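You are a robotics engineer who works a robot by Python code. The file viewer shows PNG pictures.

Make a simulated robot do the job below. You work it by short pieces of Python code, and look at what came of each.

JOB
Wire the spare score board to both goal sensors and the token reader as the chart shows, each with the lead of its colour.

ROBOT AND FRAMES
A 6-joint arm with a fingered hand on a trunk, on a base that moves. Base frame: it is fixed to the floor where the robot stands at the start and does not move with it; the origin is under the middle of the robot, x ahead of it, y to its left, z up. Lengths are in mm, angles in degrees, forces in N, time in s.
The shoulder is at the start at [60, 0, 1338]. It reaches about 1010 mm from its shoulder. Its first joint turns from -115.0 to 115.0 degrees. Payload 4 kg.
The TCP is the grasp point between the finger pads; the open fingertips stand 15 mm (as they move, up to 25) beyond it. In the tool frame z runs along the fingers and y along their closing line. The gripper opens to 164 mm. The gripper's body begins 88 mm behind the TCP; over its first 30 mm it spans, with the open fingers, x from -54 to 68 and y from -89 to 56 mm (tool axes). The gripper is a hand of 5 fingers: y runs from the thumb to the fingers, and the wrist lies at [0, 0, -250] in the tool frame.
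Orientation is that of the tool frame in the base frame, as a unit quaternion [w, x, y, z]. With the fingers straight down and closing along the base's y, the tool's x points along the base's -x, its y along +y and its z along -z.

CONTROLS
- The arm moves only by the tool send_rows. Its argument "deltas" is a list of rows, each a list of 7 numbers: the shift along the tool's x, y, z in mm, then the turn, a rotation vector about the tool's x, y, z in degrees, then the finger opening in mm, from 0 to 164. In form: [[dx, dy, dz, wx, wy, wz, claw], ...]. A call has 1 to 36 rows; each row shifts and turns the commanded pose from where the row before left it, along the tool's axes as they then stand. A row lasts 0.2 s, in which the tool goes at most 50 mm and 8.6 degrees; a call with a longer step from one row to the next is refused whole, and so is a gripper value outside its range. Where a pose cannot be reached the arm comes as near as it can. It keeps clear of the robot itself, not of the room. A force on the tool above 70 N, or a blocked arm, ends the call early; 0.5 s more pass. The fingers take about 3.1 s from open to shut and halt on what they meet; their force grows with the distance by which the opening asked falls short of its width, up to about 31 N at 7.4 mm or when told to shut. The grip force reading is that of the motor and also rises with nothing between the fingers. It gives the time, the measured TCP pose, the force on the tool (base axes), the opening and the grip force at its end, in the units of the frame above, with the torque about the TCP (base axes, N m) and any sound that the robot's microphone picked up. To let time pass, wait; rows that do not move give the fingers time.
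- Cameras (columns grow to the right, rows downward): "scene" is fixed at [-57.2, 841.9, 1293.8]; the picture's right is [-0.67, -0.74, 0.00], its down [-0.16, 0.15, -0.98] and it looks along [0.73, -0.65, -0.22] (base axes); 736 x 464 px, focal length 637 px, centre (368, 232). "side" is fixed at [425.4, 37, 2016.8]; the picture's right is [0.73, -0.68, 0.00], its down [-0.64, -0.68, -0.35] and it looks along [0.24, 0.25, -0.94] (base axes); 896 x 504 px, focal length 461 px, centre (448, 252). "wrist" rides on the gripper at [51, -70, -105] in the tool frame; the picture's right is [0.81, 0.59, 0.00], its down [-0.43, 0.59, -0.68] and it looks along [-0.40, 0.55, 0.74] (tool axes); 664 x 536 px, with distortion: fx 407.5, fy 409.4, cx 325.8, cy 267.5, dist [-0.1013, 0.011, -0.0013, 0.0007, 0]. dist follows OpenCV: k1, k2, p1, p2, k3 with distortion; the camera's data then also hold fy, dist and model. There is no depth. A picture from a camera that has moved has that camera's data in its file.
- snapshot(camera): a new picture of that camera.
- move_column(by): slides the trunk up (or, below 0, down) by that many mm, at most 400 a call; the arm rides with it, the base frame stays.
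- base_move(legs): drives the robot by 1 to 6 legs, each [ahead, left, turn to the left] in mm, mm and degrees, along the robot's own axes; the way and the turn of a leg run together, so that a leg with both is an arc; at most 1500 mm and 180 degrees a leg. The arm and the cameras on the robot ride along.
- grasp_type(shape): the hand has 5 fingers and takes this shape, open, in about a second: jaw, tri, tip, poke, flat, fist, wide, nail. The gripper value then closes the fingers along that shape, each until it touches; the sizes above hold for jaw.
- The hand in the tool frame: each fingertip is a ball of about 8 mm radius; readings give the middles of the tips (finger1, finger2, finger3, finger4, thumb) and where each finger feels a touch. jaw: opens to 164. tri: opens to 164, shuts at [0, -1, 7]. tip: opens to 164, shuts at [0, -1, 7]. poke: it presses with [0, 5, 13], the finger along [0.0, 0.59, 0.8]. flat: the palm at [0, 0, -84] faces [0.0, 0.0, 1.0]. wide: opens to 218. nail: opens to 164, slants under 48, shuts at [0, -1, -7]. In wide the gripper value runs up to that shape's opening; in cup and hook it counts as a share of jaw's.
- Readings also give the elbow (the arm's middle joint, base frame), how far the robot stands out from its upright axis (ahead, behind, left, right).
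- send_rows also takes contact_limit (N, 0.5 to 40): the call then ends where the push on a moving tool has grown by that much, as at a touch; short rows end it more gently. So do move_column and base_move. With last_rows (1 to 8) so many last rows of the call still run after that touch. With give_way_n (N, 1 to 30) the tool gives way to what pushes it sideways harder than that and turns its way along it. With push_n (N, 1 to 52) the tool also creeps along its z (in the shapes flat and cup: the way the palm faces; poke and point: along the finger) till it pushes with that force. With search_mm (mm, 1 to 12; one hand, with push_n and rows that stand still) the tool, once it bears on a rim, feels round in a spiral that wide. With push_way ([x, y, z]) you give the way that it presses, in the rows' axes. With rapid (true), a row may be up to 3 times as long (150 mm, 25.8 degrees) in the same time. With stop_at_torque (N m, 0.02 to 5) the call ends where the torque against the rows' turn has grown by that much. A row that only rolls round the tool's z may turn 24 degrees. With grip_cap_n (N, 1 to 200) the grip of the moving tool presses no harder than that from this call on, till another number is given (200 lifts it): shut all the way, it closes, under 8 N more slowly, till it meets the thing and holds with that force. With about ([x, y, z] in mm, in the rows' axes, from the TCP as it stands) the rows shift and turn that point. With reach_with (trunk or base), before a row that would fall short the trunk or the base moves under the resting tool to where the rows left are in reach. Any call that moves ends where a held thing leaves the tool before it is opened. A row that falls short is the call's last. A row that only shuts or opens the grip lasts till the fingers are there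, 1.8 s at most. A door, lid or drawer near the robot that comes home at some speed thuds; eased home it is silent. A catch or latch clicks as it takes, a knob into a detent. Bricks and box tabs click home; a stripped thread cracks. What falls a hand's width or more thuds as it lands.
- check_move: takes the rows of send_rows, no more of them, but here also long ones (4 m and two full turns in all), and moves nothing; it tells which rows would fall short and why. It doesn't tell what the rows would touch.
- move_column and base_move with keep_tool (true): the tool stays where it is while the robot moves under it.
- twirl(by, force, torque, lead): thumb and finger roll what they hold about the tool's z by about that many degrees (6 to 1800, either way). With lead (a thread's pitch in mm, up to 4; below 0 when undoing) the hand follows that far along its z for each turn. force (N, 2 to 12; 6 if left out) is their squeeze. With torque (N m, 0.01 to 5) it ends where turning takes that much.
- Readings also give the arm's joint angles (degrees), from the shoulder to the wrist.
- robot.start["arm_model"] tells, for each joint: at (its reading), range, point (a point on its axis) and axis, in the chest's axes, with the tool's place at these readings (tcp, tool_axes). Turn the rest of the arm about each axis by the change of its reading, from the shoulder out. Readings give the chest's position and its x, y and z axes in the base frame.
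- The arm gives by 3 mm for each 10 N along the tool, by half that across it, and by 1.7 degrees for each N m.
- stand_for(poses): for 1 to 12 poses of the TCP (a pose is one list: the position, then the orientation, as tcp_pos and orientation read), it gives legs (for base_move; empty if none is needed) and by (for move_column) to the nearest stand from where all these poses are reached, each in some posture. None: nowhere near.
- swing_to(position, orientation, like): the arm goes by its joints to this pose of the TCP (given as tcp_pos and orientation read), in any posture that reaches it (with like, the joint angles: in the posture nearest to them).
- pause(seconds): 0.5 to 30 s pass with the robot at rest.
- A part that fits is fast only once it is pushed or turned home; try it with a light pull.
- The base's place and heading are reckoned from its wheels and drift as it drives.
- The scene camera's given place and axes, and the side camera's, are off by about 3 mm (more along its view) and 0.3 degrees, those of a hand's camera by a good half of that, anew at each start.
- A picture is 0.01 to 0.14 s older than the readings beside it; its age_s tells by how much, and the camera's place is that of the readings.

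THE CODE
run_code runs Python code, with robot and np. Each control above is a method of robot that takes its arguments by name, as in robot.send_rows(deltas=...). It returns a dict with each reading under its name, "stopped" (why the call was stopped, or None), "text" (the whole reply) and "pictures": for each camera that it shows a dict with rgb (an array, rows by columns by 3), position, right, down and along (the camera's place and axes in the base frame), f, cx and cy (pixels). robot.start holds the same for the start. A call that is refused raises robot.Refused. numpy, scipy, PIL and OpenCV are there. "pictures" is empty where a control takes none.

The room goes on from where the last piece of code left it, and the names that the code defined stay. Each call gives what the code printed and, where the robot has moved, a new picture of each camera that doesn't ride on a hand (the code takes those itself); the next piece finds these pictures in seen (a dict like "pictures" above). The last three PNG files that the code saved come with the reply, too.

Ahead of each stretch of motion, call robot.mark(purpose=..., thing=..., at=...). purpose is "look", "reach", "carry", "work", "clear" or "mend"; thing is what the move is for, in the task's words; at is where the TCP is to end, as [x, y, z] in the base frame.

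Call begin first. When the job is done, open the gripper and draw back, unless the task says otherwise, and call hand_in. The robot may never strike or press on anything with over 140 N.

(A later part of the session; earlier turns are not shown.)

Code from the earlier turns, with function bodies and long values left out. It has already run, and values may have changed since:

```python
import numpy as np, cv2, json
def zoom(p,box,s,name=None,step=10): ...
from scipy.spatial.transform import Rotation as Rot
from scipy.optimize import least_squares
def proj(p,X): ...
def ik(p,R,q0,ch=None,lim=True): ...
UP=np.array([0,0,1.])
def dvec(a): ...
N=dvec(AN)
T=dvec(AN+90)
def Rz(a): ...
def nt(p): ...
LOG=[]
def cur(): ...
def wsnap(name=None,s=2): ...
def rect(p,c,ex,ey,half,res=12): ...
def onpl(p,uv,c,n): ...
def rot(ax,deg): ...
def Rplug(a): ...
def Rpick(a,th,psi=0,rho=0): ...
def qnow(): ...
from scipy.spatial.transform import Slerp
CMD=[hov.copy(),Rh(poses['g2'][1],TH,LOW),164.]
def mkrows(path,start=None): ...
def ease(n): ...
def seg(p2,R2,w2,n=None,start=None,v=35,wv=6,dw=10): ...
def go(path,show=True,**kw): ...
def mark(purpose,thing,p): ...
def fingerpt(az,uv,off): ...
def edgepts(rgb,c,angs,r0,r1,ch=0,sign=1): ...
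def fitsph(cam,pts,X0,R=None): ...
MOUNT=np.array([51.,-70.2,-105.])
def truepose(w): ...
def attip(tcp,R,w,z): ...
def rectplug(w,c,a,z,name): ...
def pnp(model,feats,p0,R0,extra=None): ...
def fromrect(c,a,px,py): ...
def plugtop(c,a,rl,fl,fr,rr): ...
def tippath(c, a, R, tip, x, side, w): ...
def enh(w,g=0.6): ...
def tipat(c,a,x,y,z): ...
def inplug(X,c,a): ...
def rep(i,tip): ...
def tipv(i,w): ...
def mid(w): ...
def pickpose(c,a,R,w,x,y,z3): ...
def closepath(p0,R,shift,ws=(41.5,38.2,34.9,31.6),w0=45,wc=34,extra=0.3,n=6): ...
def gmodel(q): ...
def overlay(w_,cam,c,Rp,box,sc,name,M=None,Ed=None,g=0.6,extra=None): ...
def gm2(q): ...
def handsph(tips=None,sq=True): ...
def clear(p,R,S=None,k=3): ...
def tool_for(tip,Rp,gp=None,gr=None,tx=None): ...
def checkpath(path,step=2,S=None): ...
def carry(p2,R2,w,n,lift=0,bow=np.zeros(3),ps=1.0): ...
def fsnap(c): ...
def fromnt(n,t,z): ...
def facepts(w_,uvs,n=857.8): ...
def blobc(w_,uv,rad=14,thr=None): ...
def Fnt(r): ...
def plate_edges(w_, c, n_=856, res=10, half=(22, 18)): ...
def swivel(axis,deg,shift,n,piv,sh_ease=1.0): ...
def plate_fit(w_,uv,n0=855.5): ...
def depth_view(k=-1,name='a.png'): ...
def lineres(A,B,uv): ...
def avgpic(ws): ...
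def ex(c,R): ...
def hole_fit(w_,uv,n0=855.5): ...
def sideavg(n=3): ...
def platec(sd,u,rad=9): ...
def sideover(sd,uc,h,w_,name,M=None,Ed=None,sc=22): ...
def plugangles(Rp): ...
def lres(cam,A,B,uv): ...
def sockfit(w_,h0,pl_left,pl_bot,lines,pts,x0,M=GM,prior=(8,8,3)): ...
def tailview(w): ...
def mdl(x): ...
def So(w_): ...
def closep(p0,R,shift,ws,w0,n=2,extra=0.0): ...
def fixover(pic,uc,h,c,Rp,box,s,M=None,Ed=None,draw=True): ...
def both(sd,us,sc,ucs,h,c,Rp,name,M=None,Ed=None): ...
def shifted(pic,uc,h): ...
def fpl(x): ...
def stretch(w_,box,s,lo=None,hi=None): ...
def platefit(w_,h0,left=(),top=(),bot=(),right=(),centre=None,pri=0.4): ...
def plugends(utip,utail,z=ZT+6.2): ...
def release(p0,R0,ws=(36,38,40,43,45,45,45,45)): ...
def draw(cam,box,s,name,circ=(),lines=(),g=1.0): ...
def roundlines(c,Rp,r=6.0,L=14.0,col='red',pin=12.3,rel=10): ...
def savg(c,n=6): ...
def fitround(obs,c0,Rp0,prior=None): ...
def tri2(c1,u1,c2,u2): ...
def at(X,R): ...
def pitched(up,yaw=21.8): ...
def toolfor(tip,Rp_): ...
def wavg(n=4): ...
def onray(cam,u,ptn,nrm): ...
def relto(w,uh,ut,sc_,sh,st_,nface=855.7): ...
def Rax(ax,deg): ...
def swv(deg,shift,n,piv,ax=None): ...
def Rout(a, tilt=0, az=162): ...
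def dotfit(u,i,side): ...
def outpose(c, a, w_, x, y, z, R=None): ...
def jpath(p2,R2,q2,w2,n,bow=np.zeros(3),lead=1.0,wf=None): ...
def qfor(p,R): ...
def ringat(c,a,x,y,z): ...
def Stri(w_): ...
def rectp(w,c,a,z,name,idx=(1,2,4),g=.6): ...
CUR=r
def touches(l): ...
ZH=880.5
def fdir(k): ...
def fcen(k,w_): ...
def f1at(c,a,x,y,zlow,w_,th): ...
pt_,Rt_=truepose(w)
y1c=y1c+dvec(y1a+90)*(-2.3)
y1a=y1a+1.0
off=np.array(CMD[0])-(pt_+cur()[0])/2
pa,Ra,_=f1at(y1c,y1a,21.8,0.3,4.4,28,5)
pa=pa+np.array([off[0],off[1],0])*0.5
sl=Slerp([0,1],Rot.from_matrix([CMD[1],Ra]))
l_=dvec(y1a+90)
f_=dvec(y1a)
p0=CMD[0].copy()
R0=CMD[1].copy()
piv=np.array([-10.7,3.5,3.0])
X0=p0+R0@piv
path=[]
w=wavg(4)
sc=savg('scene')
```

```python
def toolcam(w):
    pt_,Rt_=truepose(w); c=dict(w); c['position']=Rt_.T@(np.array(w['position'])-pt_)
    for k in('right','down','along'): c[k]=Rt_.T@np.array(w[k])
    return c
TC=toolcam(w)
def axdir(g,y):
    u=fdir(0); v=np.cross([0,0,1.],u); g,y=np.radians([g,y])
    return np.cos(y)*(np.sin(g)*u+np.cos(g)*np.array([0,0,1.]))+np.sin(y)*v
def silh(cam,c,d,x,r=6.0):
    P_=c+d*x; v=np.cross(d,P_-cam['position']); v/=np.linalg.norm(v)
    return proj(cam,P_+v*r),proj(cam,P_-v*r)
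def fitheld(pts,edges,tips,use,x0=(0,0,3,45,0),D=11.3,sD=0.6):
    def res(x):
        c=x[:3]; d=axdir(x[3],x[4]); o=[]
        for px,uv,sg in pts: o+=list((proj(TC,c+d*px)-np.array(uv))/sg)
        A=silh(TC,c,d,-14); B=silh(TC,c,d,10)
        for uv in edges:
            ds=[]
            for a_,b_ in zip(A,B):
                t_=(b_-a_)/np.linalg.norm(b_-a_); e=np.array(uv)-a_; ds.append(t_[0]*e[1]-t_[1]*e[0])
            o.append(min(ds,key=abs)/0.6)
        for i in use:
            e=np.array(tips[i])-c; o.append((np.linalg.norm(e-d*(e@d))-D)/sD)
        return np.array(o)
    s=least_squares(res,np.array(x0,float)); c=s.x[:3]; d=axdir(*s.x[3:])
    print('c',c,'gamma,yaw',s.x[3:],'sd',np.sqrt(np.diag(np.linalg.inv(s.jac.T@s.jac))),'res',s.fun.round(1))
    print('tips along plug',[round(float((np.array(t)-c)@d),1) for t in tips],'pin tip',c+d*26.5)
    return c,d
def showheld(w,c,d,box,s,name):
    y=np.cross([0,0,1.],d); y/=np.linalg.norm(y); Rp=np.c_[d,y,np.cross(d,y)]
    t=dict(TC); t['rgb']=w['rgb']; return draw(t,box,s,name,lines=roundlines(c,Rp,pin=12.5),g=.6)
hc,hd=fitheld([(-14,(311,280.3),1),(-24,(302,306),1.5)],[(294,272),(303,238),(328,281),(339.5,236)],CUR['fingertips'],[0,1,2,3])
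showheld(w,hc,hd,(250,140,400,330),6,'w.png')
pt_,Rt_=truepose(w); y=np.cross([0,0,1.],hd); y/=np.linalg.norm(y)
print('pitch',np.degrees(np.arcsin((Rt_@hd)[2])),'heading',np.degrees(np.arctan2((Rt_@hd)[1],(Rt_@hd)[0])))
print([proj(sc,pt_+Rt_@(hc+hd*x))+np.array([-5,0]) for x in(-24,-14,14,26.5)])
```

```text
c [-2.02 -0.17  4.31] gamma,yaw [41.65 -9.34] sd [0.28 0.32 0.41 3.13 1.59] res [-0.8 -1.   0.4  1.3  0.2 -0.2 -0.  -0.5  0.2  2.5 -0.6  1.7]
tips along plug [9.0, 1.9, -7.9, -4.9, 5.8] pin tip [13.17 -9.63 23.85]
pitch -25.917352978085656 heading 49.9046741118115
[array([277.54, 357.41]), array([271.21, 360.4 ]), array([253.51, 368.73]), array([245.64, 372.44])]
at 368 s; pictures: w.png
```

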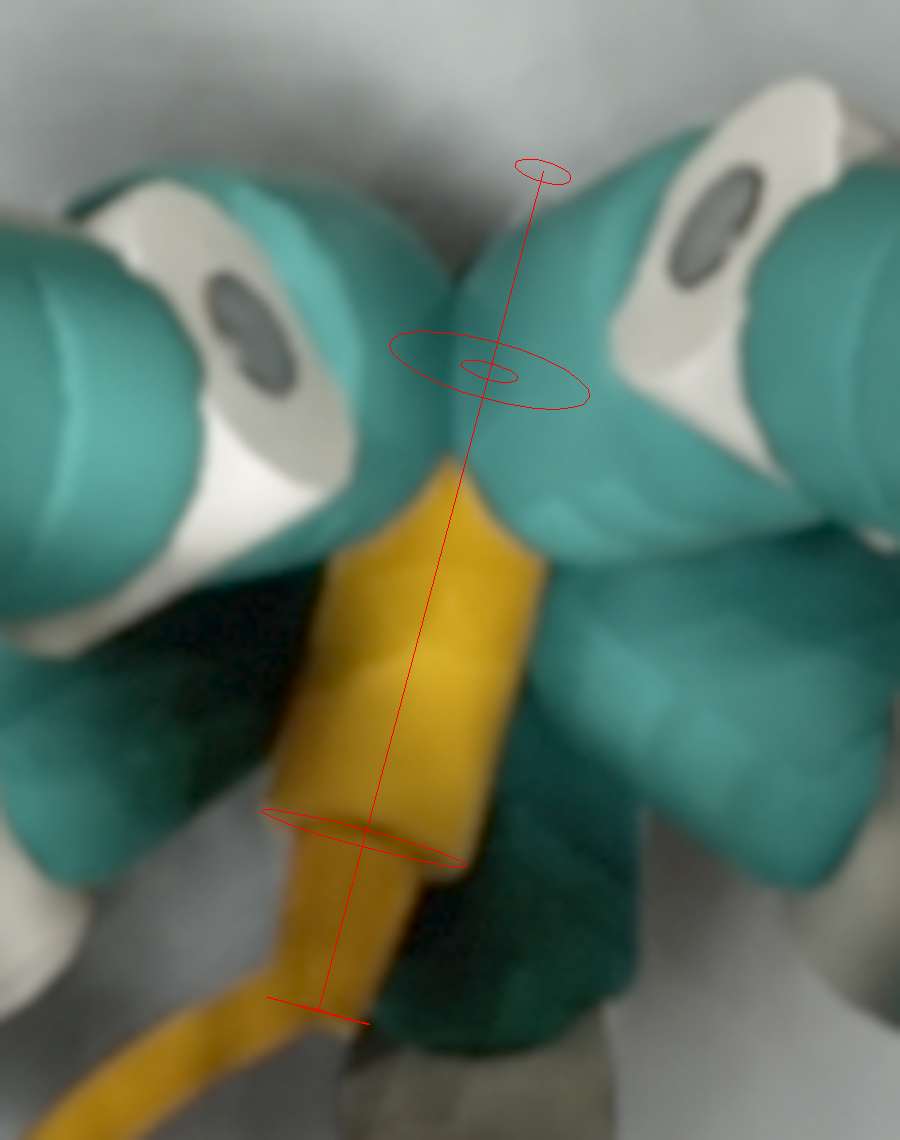

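```python
print([(j['range']) for j in robot.start['arm_model']['joints']] if 'joints' in robot.start['arm_model'] else robot.start['arm_model'])
for i in (5,27,29,33,38,52,57,61,74,76): print(i,LOG[i]['joint angles'],nt(LOG[i]['tcp_pos']).round(0))
pt_,Rt_=truepose(w); CMD[0]=(pt_+cur()[0])/2
mark('carry','yellow lead plug',CMD[0])
r=go([(CMD[0].copy(),CMD[1].copy(),4)]*3,grip_cap_n=18)
w=wsnap(); w=wavg(4); zoom(enh(w,.6),(250,140,400,330),6,'w.png')
sc=savg('scene'); zoom(enh(sc,.8),(225,325,325,395),10,'sc.png',5)
```

```text
{'at': [26.02, 7.15, 0.0, 114.14, -0.06, 58.7, -115.95], 'range': [[-112.0, 112.0], [-18.0, 155.0], [0.0, 0.0], [2.0, 147.0], [-164.0, 164.0], [-81.0, 81.0], [-172.0, 172.0]], 'point': [[58.9, -0.3, -99.6], [58.8, -0.4, 0.4], [70.5, -6.2, 105.4], [132.7, -36.7, 345.6], [250.2, -94.0, 311.8], [461.5, -197.0, 169.2], [461.5, -197.1, 99.2]], 'axis': [[0.0009, 0.0003, -1.0], [0.4387, 0.8986, 0.0006], [0.0, 0.0, 0.0], [0.4387, 0.8986, 0.0006], [0.7684, -0.3748, -0.5188], [0.4382, 0.8989, -0.0002], [0.0007, -0.0006, -1.0]], 'slides': [False, False, False, False, False, False, False], 'tcp': [461.6, -197.2, -80.8], 'tool_axes': [[-1.0, 0.0008, -0.0007], [0.0008, 1.0, -0.0006], [0.0007, -0.0006, -1.0]]}
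5 [-10.3, 87.0, 0.0, 47.6, 126.2, -74.0, 60.5] [ 711. -367.  910.]
27 [-47.6, 81.6, 0.0, 76.0, 77.8, -73.0, -0.1] [801.   7. 943.]
29 [-45.6, 85.2, 0.0, 68.3, 77.3, -71.3, -4.1] [833.   0. 934.]
33 [-42.3, 80.5, 0.0, 82.6, 54.4, -68.9, 8.4] [831.   4. 933.]
38 [-9.6, 78.6, 0.0, 86.6, 33.0, -66.9, 8.8] [ 805. -327.  941.]
52 [13.2, 71.7, 0.0, 85.5, -53.6, -49.1, 139.9] [ 808. -335.  945.]
57 [10.1, 75.0, 0.0, 82.9, -40.8, -51.3, 119.9] [ 835. -333.  941.]
61 [-22.5, 63.0, 0.0, 102.2, -90.1, -45.2, 129.4] [657. 130. 912.]
74 [-36.4, 61.3, 0.0, 101.8, 21.5, -33.8, 99.8] [798.  65. 934.]
76 [-35.8, 62.5, 0.0, 97.4, 22.6, -30.7, 97.9] [823.  66. 937.]
t 369.0 tcp [658.9, 389.8, 920.3] nt [756.54 117.23 920.3 ] F [1.4, 0.3, -0.9] M [0.01, -0.02, -0.03] w 20.9 gf 14.9 stop None
  q [-36.8, 58.1, 0.0, 93.8, 11.6, 6.2, 94.1] chest [92.9, 3.0, 1336.7]
  err [0.35 0.08 0.33] [0. 0. 0.] tips [[10.7, -4.2, 3.3], [7.7, 8.3, 2.5], [-6.3, 11.3, 3.1], [-12.0, -4.4, 3.5], [-0.4, -12.1, 2.6]]
  >> mean force: [0.03, -0.2, -0.28]
  >> touch: [[7.0, -1.9, 6.7], [3.0, 5.3, 3.4], [-4.3, 5.7, 1.3], [-7.9, -3.6, 1.8], [-0.3, -7.0, 4.5]]
  >> joints allow a turn about the tool's z of: [80.0, -270.0]
wrist pic 112
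at 369 s; pictures: scene, side, w.png, sc.png
```

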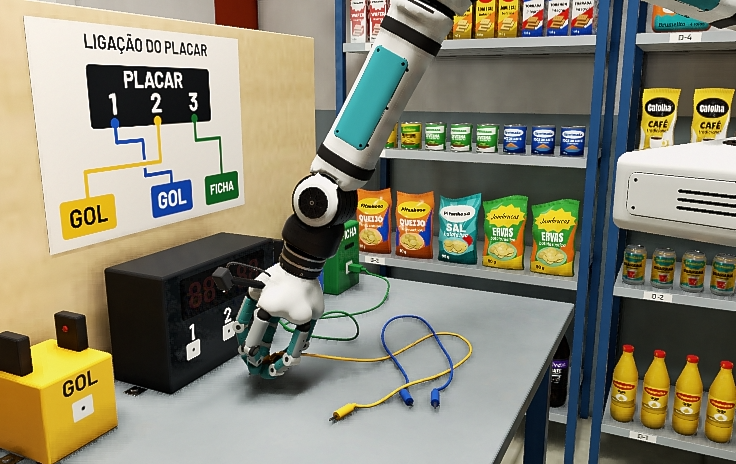

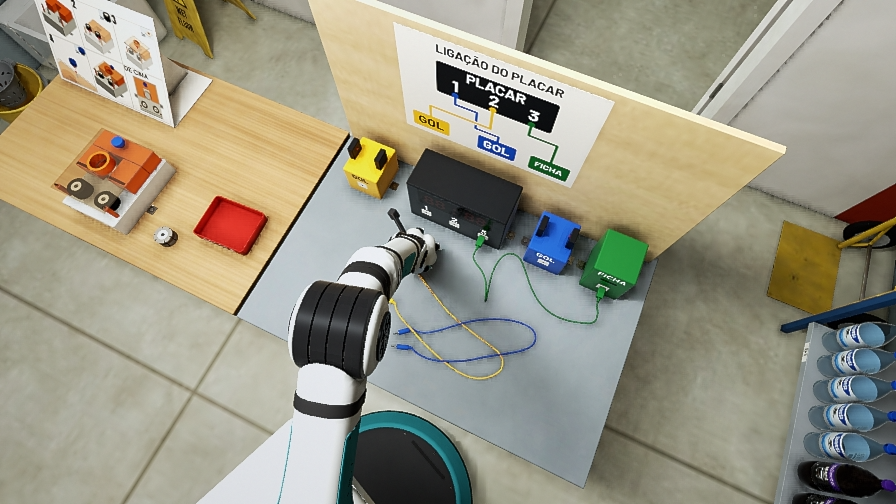

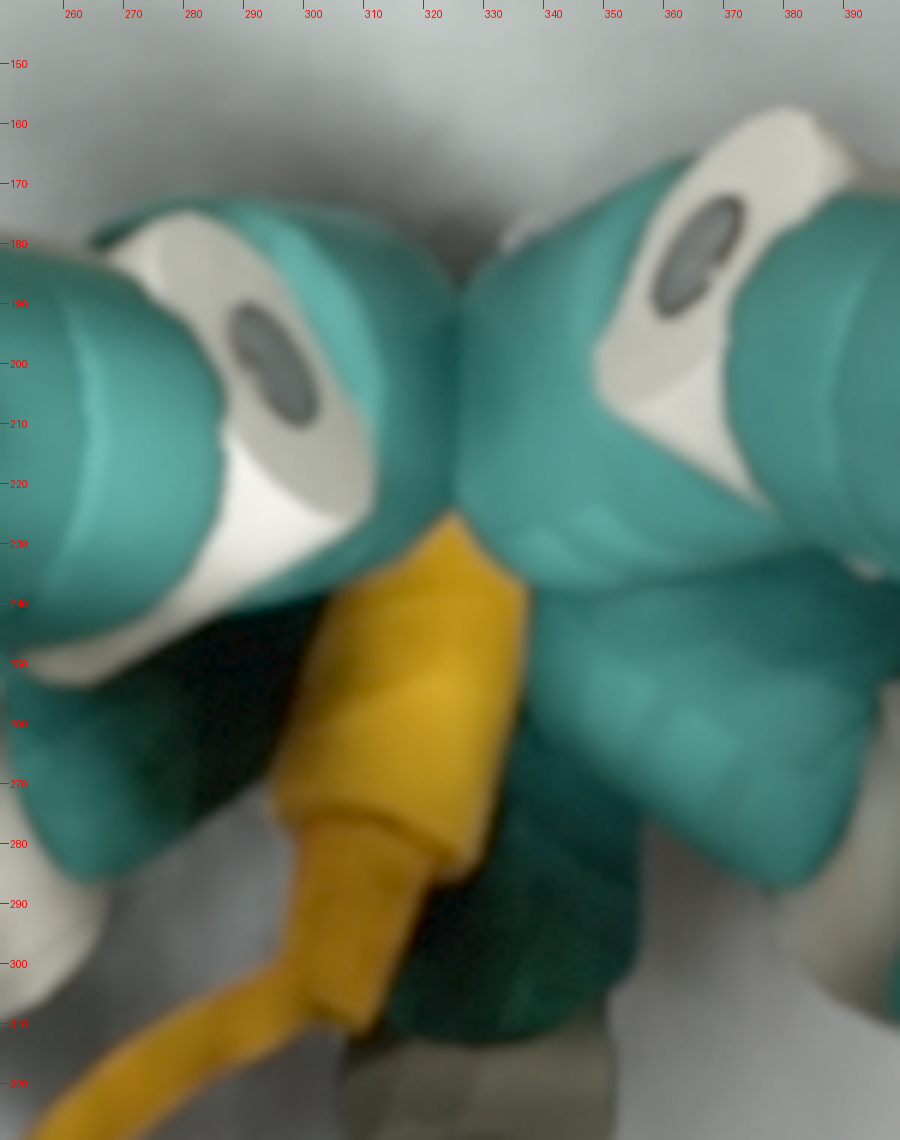

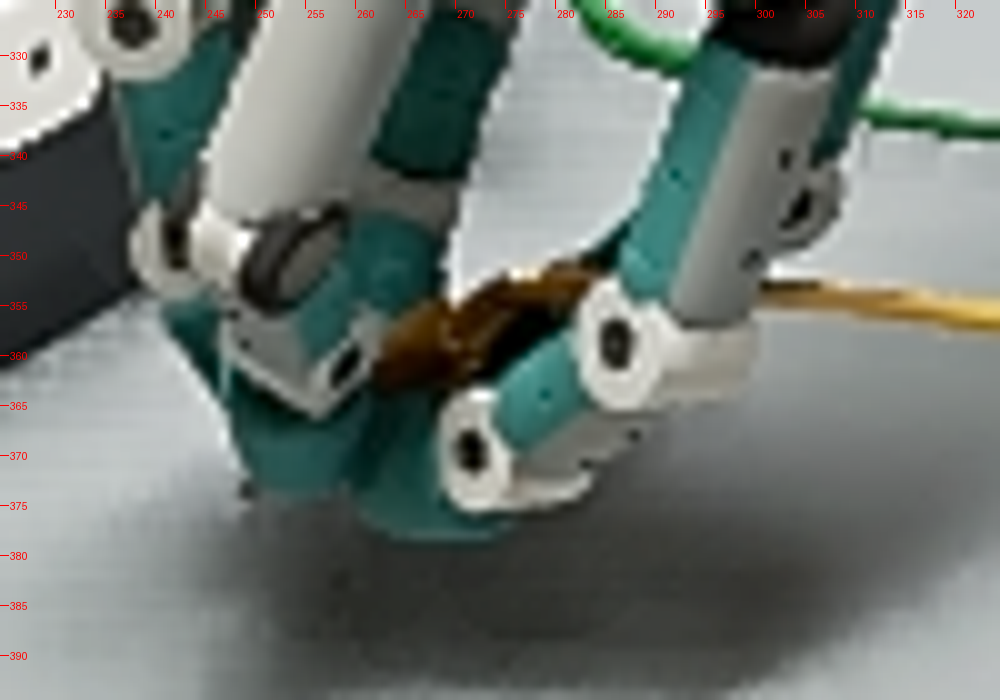

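```python
TC=toolcam(w); pt_,Rt_=truepose(w)
hc,hd=fitheld([(-14,(311,279.8),1),(-24,(304,305),1.5),(25.5,(336,178.5),1.5)],[(294,270),(304.5,238),(329,278),(337.5,242)],CUR['fingertips'],[0,1,2,3],D=10.8)
showheld(w,hc,hd,(250,140,400,330),6,'w.png')
print('pitch',np.degrees(np.arcsin((Rt_@hd)[2])),'heading',np.degrees(np.arctan2((Rt_@hd)[1],(Rt_@hd)[0])))
print([proj(sc,pt_+Rt_@(hc+hd*x))+np.array([-5,0]) for x in(-24,-14,14,26.5)])
def insR(d,roll=0,pitch=0,head=21.8):
    # tool orientation that lays the held plug (direction d in tool axes) level along head; roll 0: hand straight above the plug axis
    up=-(np.array([0,0,1.])-d*d[2]); up/=np.linalg.norm(up)
    Mt=np.c_[d,np.cross(up,d),up]
    return pitched(pitch,head)@Rax([1,0,0],roll)@Mt.T
H2=fromnt(855.7,65.4,927.7)
for roll in(-30,-15,0,15,30):
    R=insR(hd,roll); p=H2-R@(hc+hd*14)
    q,e=ik(p,R,np.array([-36,62,100,20,-35,100.]),np.array(CUR['chest position']))
    print(roll,nt(p),q.round(0),round(e,1),clear(p,R,So(9),4),'cam',nt(p+R@MOUNT).round(0))
```

```text
c [-1.88 -0.26  3.57] gamma,yaw [29.94 -4.  ] sd [0.24 0.28 0.43 1.65 0.93] res [-0.3 -1.1 -0.6  1.6  1.2 -0.1 -0.5  1.7 -1.  -1.9  1.3  3.3  0.9 -0.9]
tips along plug [6.3, 1.5, -5.0, -3.7, 2.4] pin tip [10.09 -6.1  26.48]
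pitch -37.917841602248075 heading 44.67809926095525
[array([275.55, 354.61]), array([270.11, 358.56]), array([254.98, 369.56]), array([248.28, 374.43])]
-30 [839.4   66.06 930.97] [-43.  72.  89.  45. -50.  67.] 0.0 [(-1.4, 'tip0', 'score'), (2.1, 'tip4', 'score'), (3.1, 'dj0', 'score'), (3.7, 'tip1', 'score')] cam [ 787.  161. 1014.]
-15 [839.4   65.19 931.03] [-39.  69.  93.  33. -45.  88.] 0.0 [(-1.4, 'tip0', 'score'), (2.1, 'tip4', 'score'), (3.1, 'dj0', 'score'), (3.7, 'tip1', 'score')] cam [ 787.  135. 1035.]
0 [839.4   64.34 930.86] [-36.  68.  95.  17. -44. 110.] 0.0 [(-1.4, 'tip0', 'score'), (2.1, 'tip4', 'score'), (3.1, 'dj0', 'score'), (3.7, 'tip1', 'score')] cam [ 787.  105. 1050.]
15 [839.4   63.56 930.48] [-32.  68.  96.   2. -45. 133.] 0.0 [(-1.4, 'tip0', 'score'), (2.1, 'tip4', 'score'), (3.1, 'dj0', 'score'), (3.7, 'tip1', 'score')] cam [ 787.   72. 1056.]
30 [839.4   62.9  929.91] [-28.  70.  95. -12. -50. 153.] 0.0 [(-1.4, 'tip0', 'score'), (2.1, 'tip4', 'score'), (3.1, 'dj0', 'score'), (3.7, 'tip1', 'score')] cam [ 787.   39. 1053.]
at 369 s; pictures: w.png
```

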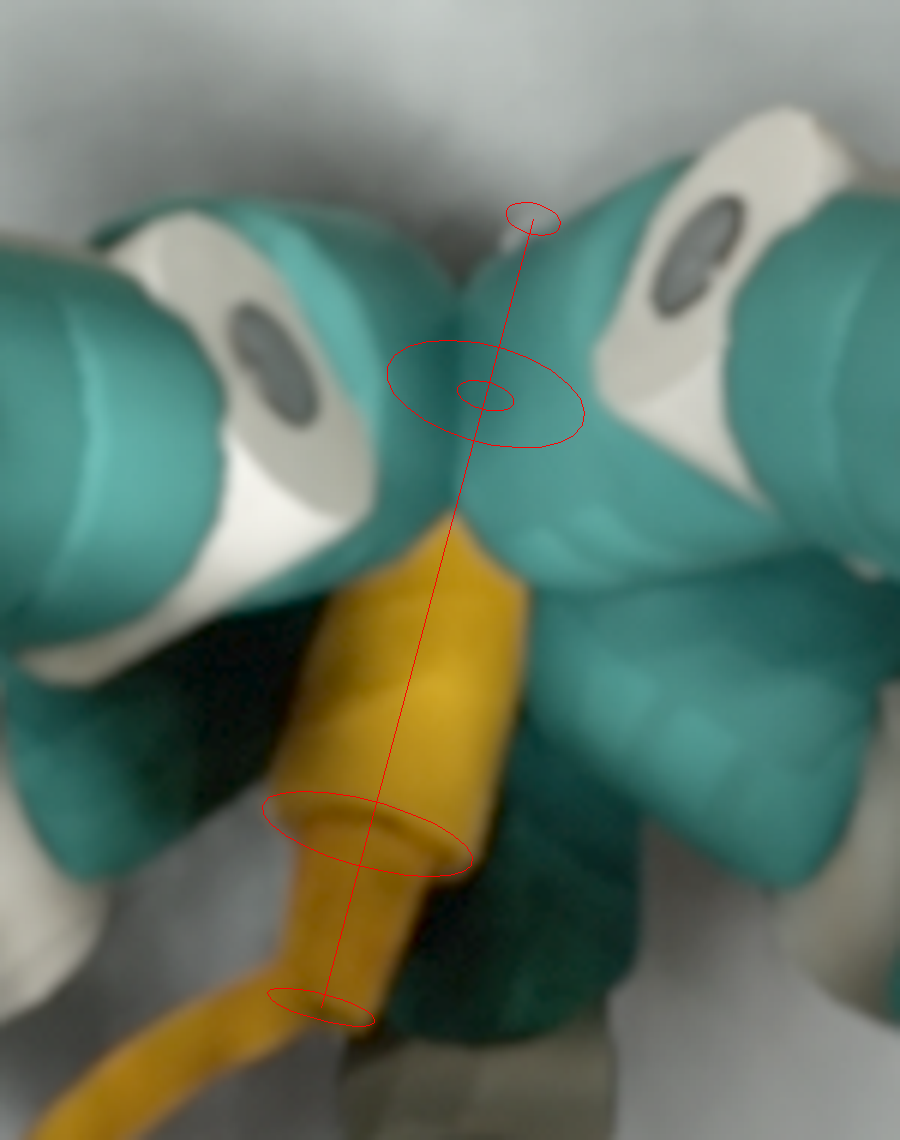

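```python
hd=axdir(31,-4)
R2=insR(hd,0); p2=H2-N*18-R2@(hc+hd*26.5)
q2,e=ik(p2,R2,np.array([-36,62,100,20,-40,105.]),np.array(CUR['chest position'])); print(q2,e)
path,qs=jpath(p2,R2,q2,4,12,bow=UP*9)
checkpath(path,1,So(9))
```

```text
[-36.43  65.97 100.8   17.45 -46.04 111.12] 2.1571884396276566e-13
max step 8.3 4.8
0 [758. 115. 923.] [-37.  58.  95.  10.   4.  96.] 0.0 [(25.3, 'tip2', 'table'), (25.3, 'tip3', 'table')]
1 [762. 112. 926.] [-37.  57.  96.   4.   1. 104.] 0.0 [(27.9, 'tip2', 'table'), (27.9, 'tip3', 'table')]
2 [766. 107. 928.] [-37.  57.  98.  14.  -4.  96.] 0.0 [(30.3, 'tip2', 'table'), (30.4, 'tip3', 'table')]
3 [771. 102. 931.] [-37.  57.  99.  14.  -9.  98.] 0.0 [(32.5, 'tip2', 'table'), (32.6, 'tip3', 'table')]
4 [777.  97. 933.] [-36.  57. 101.  14. -14. 100.] 0.0 [(34.2, 'tip2', 'table'), (34.4, 'tip3', 'table')]
5 [783.  91. 934.] [-36.  58. 102.  15. -20. 102.] 0.0 [(35.3, 'tip2', 'table'), (35.7, 'tip3', 'table')]
6 [788.  85. 935.] [-36.  59. 102.  15. -26. 104.] 0.0 [(35.9, 'tip2', 'table'), (36.5, 'tip3', 'table')]
7 [794.  79. 936.] [-36.  60. 102.  16. -31. 106.] 0.0 [(35.2, 'dj2', 'table'), (35.9, 'tip2', 'table')]
8 [799.  74. 935.] [-36.  62. 102.  16. -36. 108.] 0.0 [(33.2, 'dj2', 'table'), (34.6, 'mj2', 'table')]
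9 [803.  70. 934.] [-36.  63. 102.  17. -40. 109.] 0.0 [(30.1, 'mj2', 'table'), (30.8, 'dj2', 'table')]
10 [807.  67. 933.] [-36.  65. 101.  17. -44. 110.] 0.0 [(25.9, 'mj2', 'table'), (28.3, 'dj2', 'table')]
11 [809.  64. 931.] [-36.  66. 101.  17. -46. 111.] 0.0 [(22.2, 'mj2', 'table'), (25.7, 'dj2', 'table')]
every row is in reach
fingertips at the last pose, as now bent (base frame): [[736.0, 363.0, 939.0], [735.0, 353.0, 931.0], [727.0, 353.0, 920.0], [722.0, 369.0, 922.0], [728.0, 373.0, 933.0]]
at 369 s; pictures: scene, side
```

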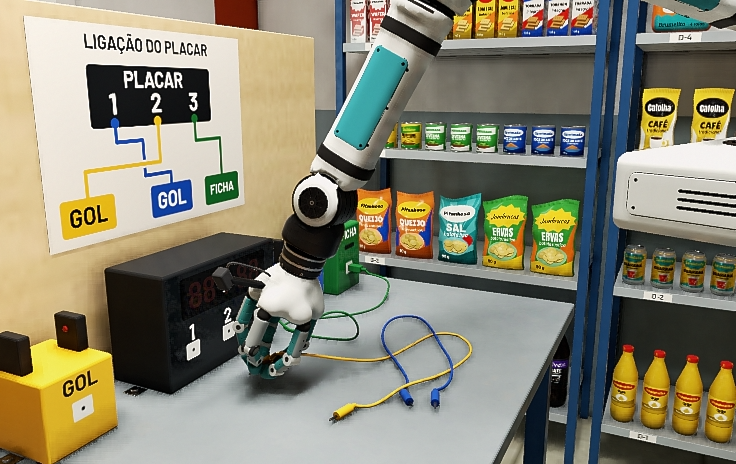

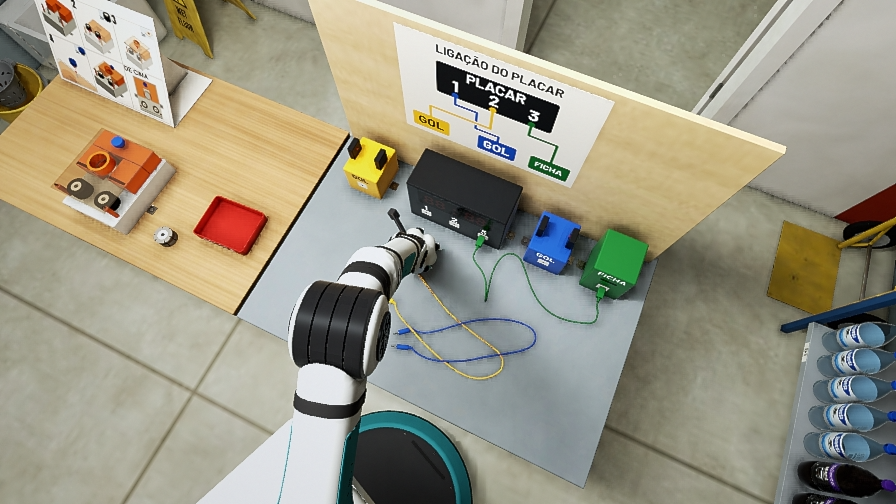

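```python
p2=H2-N*12-R2@(hc+hd*26.5)
q2,e=ik(p2,R2,q2,np.array(CUR['chest position']))
path,qs=jpath(p2,R2,q2,4,12,bow=UP*9)
mark('carry','yellow lead plug to socket 2',p2)
r=go(path)
w=wsnap(); w=wavg(4); zoom(enh(w,.6),(250,110,400,330),5,'w.png')
sc=savg('scene'); zoom(enh(sc,.8),(210,300,290,355),13,'sc.png',5)
TC=toolcam(w); pt_,Rt_=truepose(w)
print('pred wrist tip',proj(TC,hc+hd*26.5),'hole',proj(w,H2),'scene tip',proj(sc,pt_+Rt_@(hc+hd*26.5)),'hole',proj(sc,H2))
```

```text
t 372.0 tcp [731.6, 362.0, 930.8] nt [813.72  64.42 930.8 ] F [-0.3, -0.1, 0.6] M [0.02, 0.01, 0.02] w 21.3 gf 18.0 stop None
  q [-36.1, 66.3, 0.0, 99.8, 17.2, -45.4, 111.2] chest [92.9, 3.0, 1336.7]
  err [-1.19 -0.4  -0.1 ] [0.03 0.12 0.03] tips [[10.1, -3.0, 3.3], [6.5, 7.8, 1.6], [-5.8, 10.0, 2.8], [-12.0, -4.4, 3.5], [-0.4, -12.1, 2.6]]
  >> touch: [[7.0, -2.2, 7.8], [1.9, 5.1, 3.6], [-4.0, 6.0, 1.6], [-8.5, -3.1, 2.1], [-0.1, -7.1, 4.0]]
  >> joints allow a turn about the tool's z of: [60.0, -280.0]
wrist pic 113
pred wrist tip [339.09 175.5 ] hole [349.48 144.68] scene tip [239.77 334.17] hole [232.89 331.84]
at 372 s; pictures: scene, side, w.png, sc.png
```

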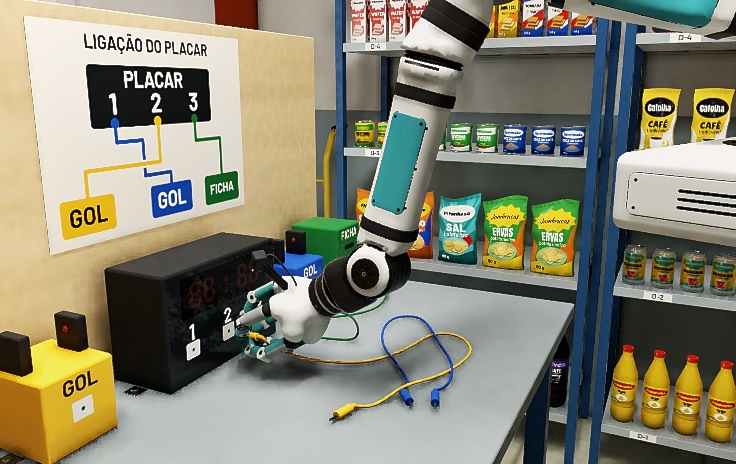

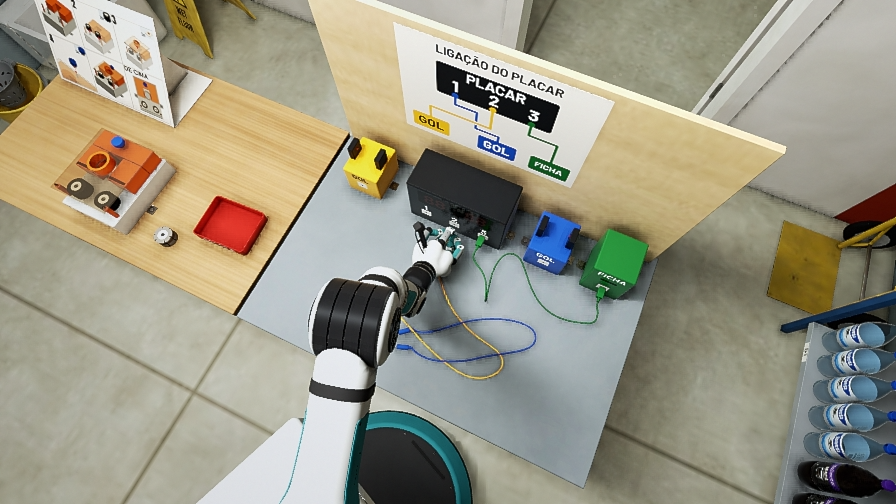

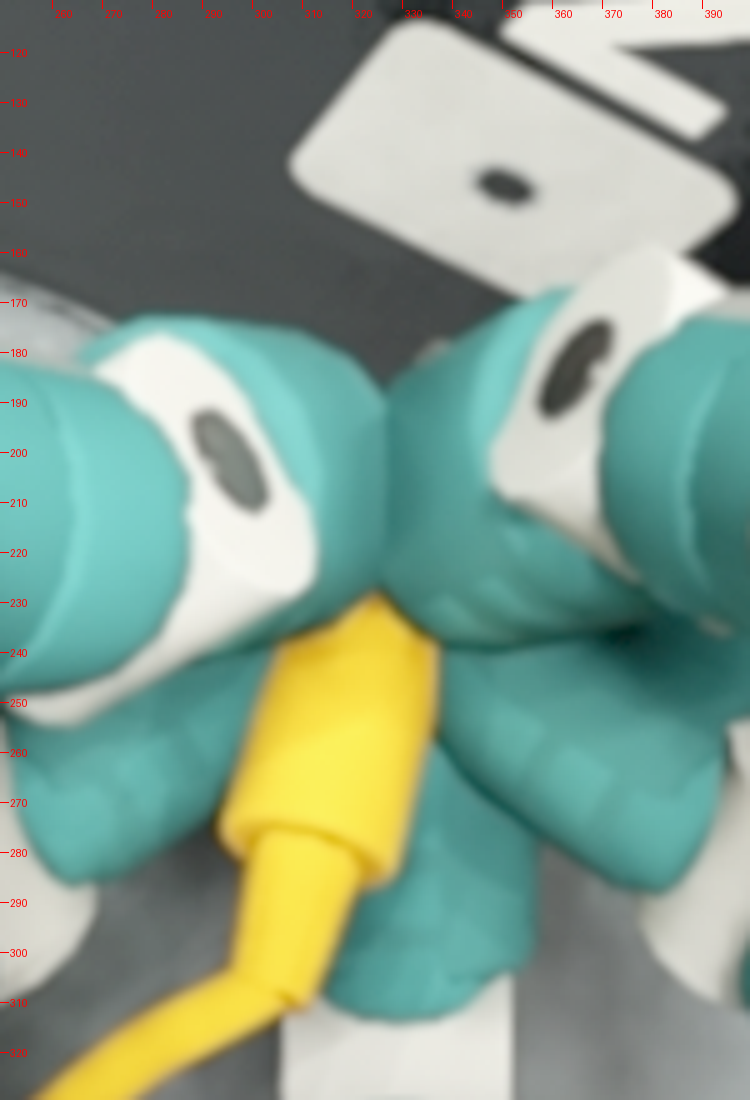

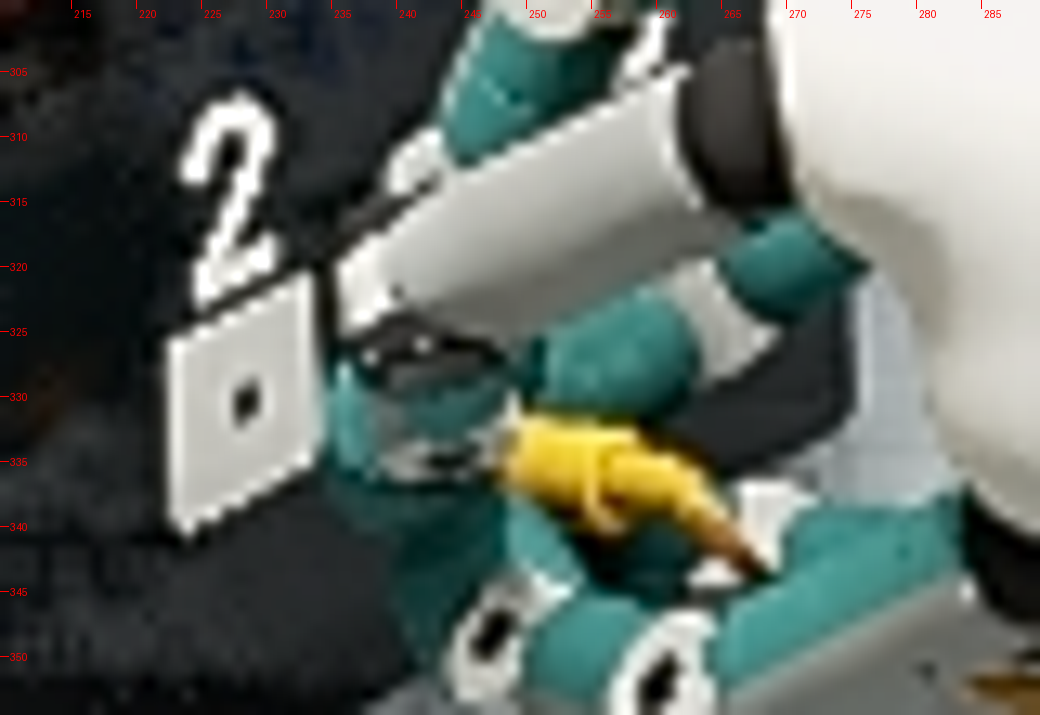

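```python
def fitheld2(w,sc,uh,sh,pts,edges,spts,tips,use=(0,1,2,3,4),D=10.4,sD=0.9,nface=855.7):
    TC=toolcam(w); pt_,Rt_=truepose(w)
    Hw=onray(w,np.array(uh),N*nface,N); offs=np.array(sh)-proj(sc,Hw) if sc is not None else 0
    def res(x):
        c=x[:3]; d=axdir(x[3],x[4]); o=[]
        for px,uv,sg in pts: o+=list((proj(TC,c+d*px)-np.array(uv))/sg)
        A=silh(TC,c,d,-14); B=silh(TC,c,d,10)
        for uv in edges:
            ds=[]
            for a_,b_ in zip(A,B):
                t_=(b_-a_)/np.linalg.norm(b_-a_); e=np.array(uv)-a_; ds.append(t_[0]*e[1]-t_[1]*e[0])
            o.append(min(ds,key=abs)/0.8)
        for px,uv,sg in spts: o+=list((proj(sc,pt_+Rt_@(c+d*px))+offs-np.array(uv))/sg)
        for i in use:
            e=np.array(tips[i])-c; o.append((np.linalg.norm(e-d*(e@d))-D)/sD)
        return np.array(o)
    s=least_squares(res,np.array([-2,0,3,30,0.])); c=s.x[:3]; d=axdir(*s.x[3:])
    dw=Rt_@d; tipw=pt_+Rt_@(c+d*26.5)
    print('c',c,'gamma,yaw',s.x[3:],'sd',np.sqrt(np.diag(np.linalg.inv(s.jac.T@s.jac))),'\nres',s.fun.round(1))
    print('tips along plug',[round(float((np.array(t)-c)@d),1) for t in tips])
    print('hole',nt(Hw),'offs',offs,'tip-hole',nt(tipw)-nt(Hw),'pitch',np.degrees(np.arcsin(dw[2])).round(1),'yaw',(np.degrees(np.arctan2(dw[1],dw[0]))-21.8).round(1))
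    return c,d,Hw,tipw,dw
hc,hd,Hw,tipw,dw=fitheld2(w,sc,(350.7,146.7),(228.5,330.45),[(-14,(311.3,280.3),1),(-24,(304,304.5),1.5),(24.8,(337.7,181.8),1.2)],[(294.3,272),(304,241),(330,279),(337.3,246)],[(-14,(255.6,335.8),.6),(-24,(262.3,337.3),.8)],CUR['fingertips'])
showheld(w,hc,hd,(250,110,400,330),5,'w.png'); print(pt_,cur()[0],CMD[0])
```

```text
c [-1.52 -0.43  3.  ] gamma,yaw [27.44 -2.67] sd [0.25 0.3  0.45 1.19 0.78] 
res [ 0.  -1.8 -0.3  1.7 -0.1 -0.1  0.3  1.1 -0.1 -1.3  2.   0.5 -0.1 -0.5  0.1  1.3  0.2  0.4  1.2]
tips along plug [5.7, 0.6, -3.9, -3.3, 2.3]
hole [855.7   64.48 926.96] offs [-4.79 -1.64] tip-hole [-13.51   0.69  -1.74] pitch -3.7 yaw -0.8
[731.66 362.09 929.49] [731.6 362.  930.8] [732.79 362.4  930.9 ]
at 372 s; pictures: w.png
```

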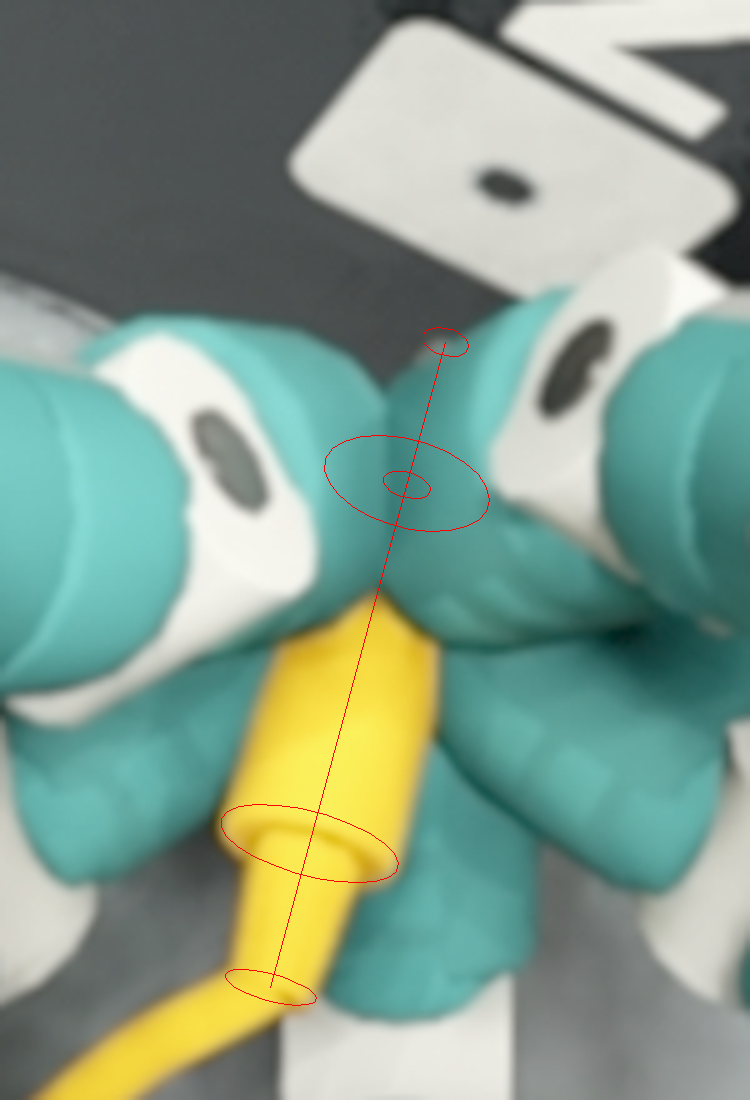

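```python
def corr(shift,dp=0,dy=0,n=4,w_=None,px=26.5):
    piv=hc+hd*px; X0=CMD[0]+CMD[1]@piv; out=[]; sh=N*shift[0]+T*shift[1]+UP*shift[2]
    for k in range(1,n+1):
        s=k/n; s=0.5*s+0.5*(3*s*s-2*s**3); R=Rax(UP,dy*s)@Rax(T,-dp*s)@CMD[1]
        out.append((X0+sh*s-R@piv,R,CMD[2] if w_ is None else w_))
    return out
path=corr((10.5,-0.7,1.6),3.7,0.8,5)
mark('carry','yellow lead plug to socket 2',path[-1][0])
r=go(path,contact_limit=4)
w=wsnap(); w=wavg(4); zoom(enh(w,.6),(280,130,400,320),6,'w.png')
sc=savg('scene'); zoom(enh(sc,.8),(210,300,290,355),13,'sc.png',5)
TC=toolcam(w); pt_,Rt_=truepose(w)
print('pred wrist tip',proj(TC,hc+hd*26.5),'hole',proj(w,Hw),'scene rear',proj(sc,pt_+Rt_@(hc-hd*14))+[-4.8,-1.6])
```

```text
t 373.5 tcp [743.3, 364.9, 929.8] nt [825.66  62.77 929.8 ] F [-0.2, 0.0, 0.1] M [0.03, -0.01, 0.01] w 21.3 gf 18.2 stop None
  q [-35.5, 68.5, 0.0, 97.8, 14.9, -49.2, 111.9] chest [93.1, 2.9, 1336.7]
  err [ 0.55 -0.3  -0.86] [-0.15  0.12 -0.01] tips [[10.1, -3.0, 3.3], [6.5, 7.8, 1.6], [-5.8, 10.0, 2.8], [-12.0, -4.4, 3.5], [-0.4, -12.1, 2.6]]
  >> touch: [[6.9, -2.4, 6.5], [1.7, 4.4, 3.9], [-3.4, 5.8, 2.2], [-8.4, -2.3, 2.8], [0.0, -6.9, 3.8]]
  >> joints allow a turn about the tool's z of: [60.0, -280.0]
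wrist pic 114
pred wrist tip [338.63 177.95] hole [342.74 170.06] scene rear [251.68 335.82]
at 373 s; pictures: scene, side, w.png, sc.png
```

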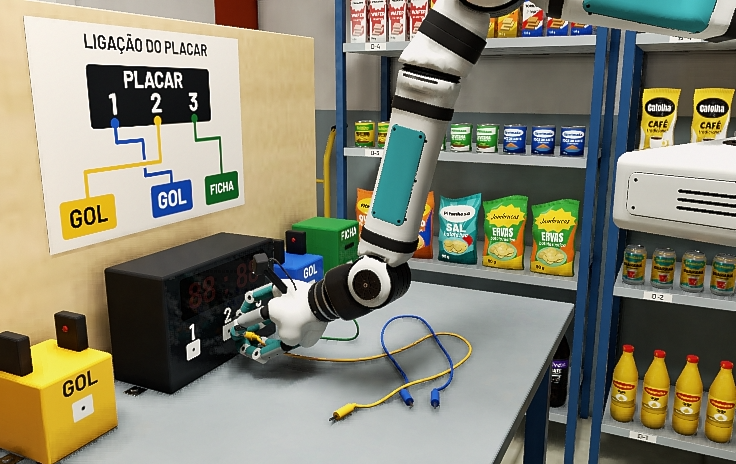

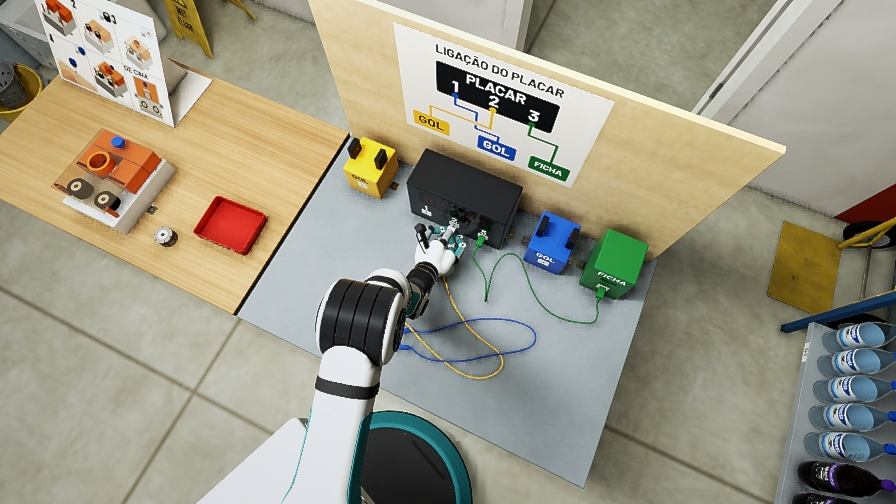

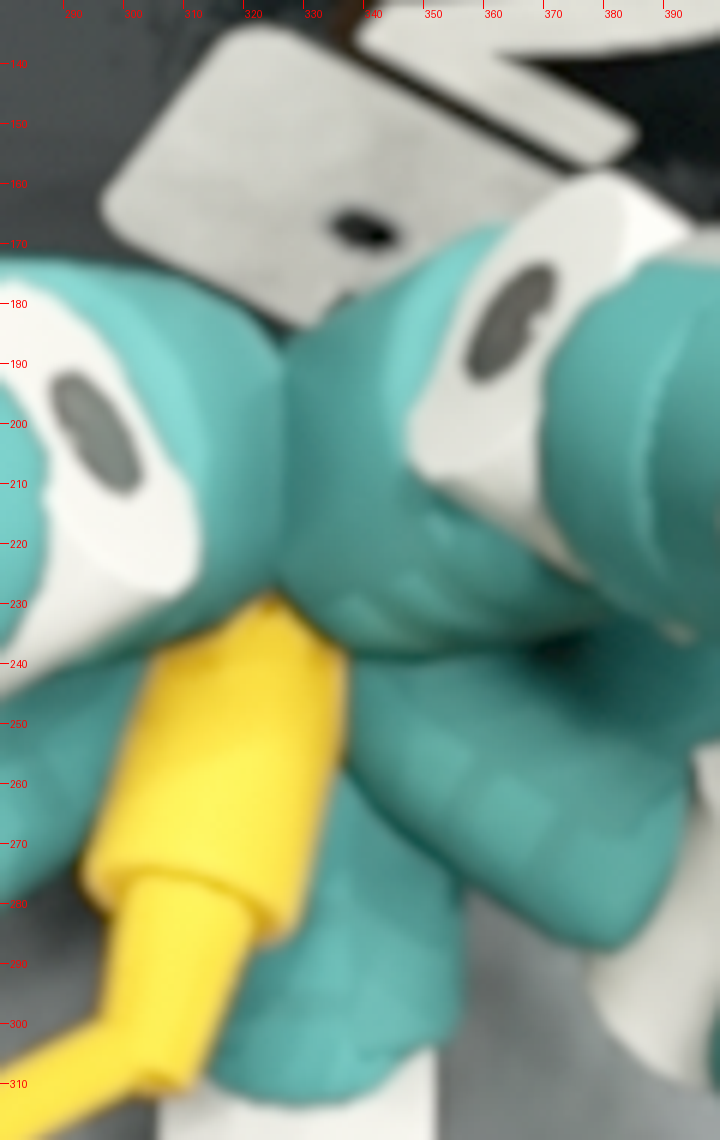

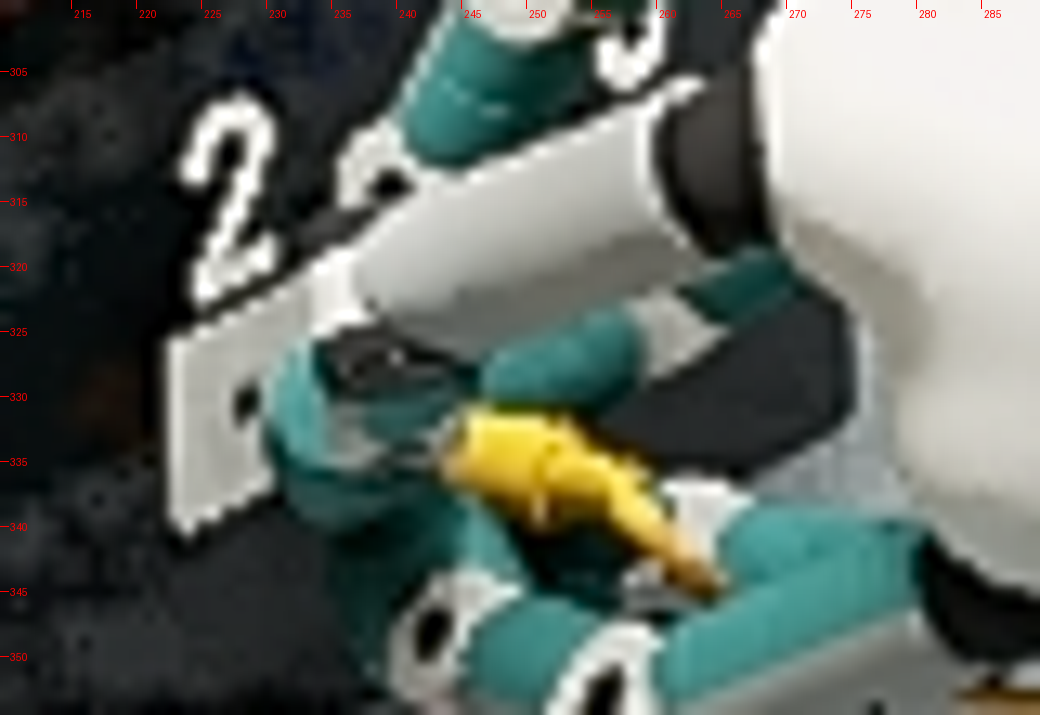

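```python
hc,hd,Hw,tipw,dw=fitheld2(w,sc,(340.2,167.8),(228.5,330.45),[(-14,(311.3,280.3),1),(-24,(304,304.5),1.5),(24.8,(337.3,182.2),1.2)],[(294.0,272),(304,241),(330,279),(337.3,246)],[(-14,(251.3,335.4),.5),(-24,(257.3,337.0),.8)],CUR['fingertips'])
print(pt_,cur()[0],CMD[0])
```

```text
c [-1.52 -0.49  2.94] gamma,yaw [26.67 -2.34] sd [0.25 0.29 0.44 1.16 0.77] 
res [ 0.  -2.  -0.3  1.5  0.   0.   0.   1.2 -0.1 -1.2  1.8  0.6  0.4 -0.4  0.1  1.3  0.3  0.4  1.2]
tips along plug [5.6, 0.7, -3.8, -3.1, 2.2]
hole [855.7   65.81 927.49] offs [-4.23 -1.61] tip-hole [-3.41 -0.95 -1.69] pitch -1.0 yaw -0.2
[741.14 365.17 928.63] [743.3 364.9 929.8] [742.75 365.2  930.66]
at 373 s; pictures: none, as the robot has not moved
```

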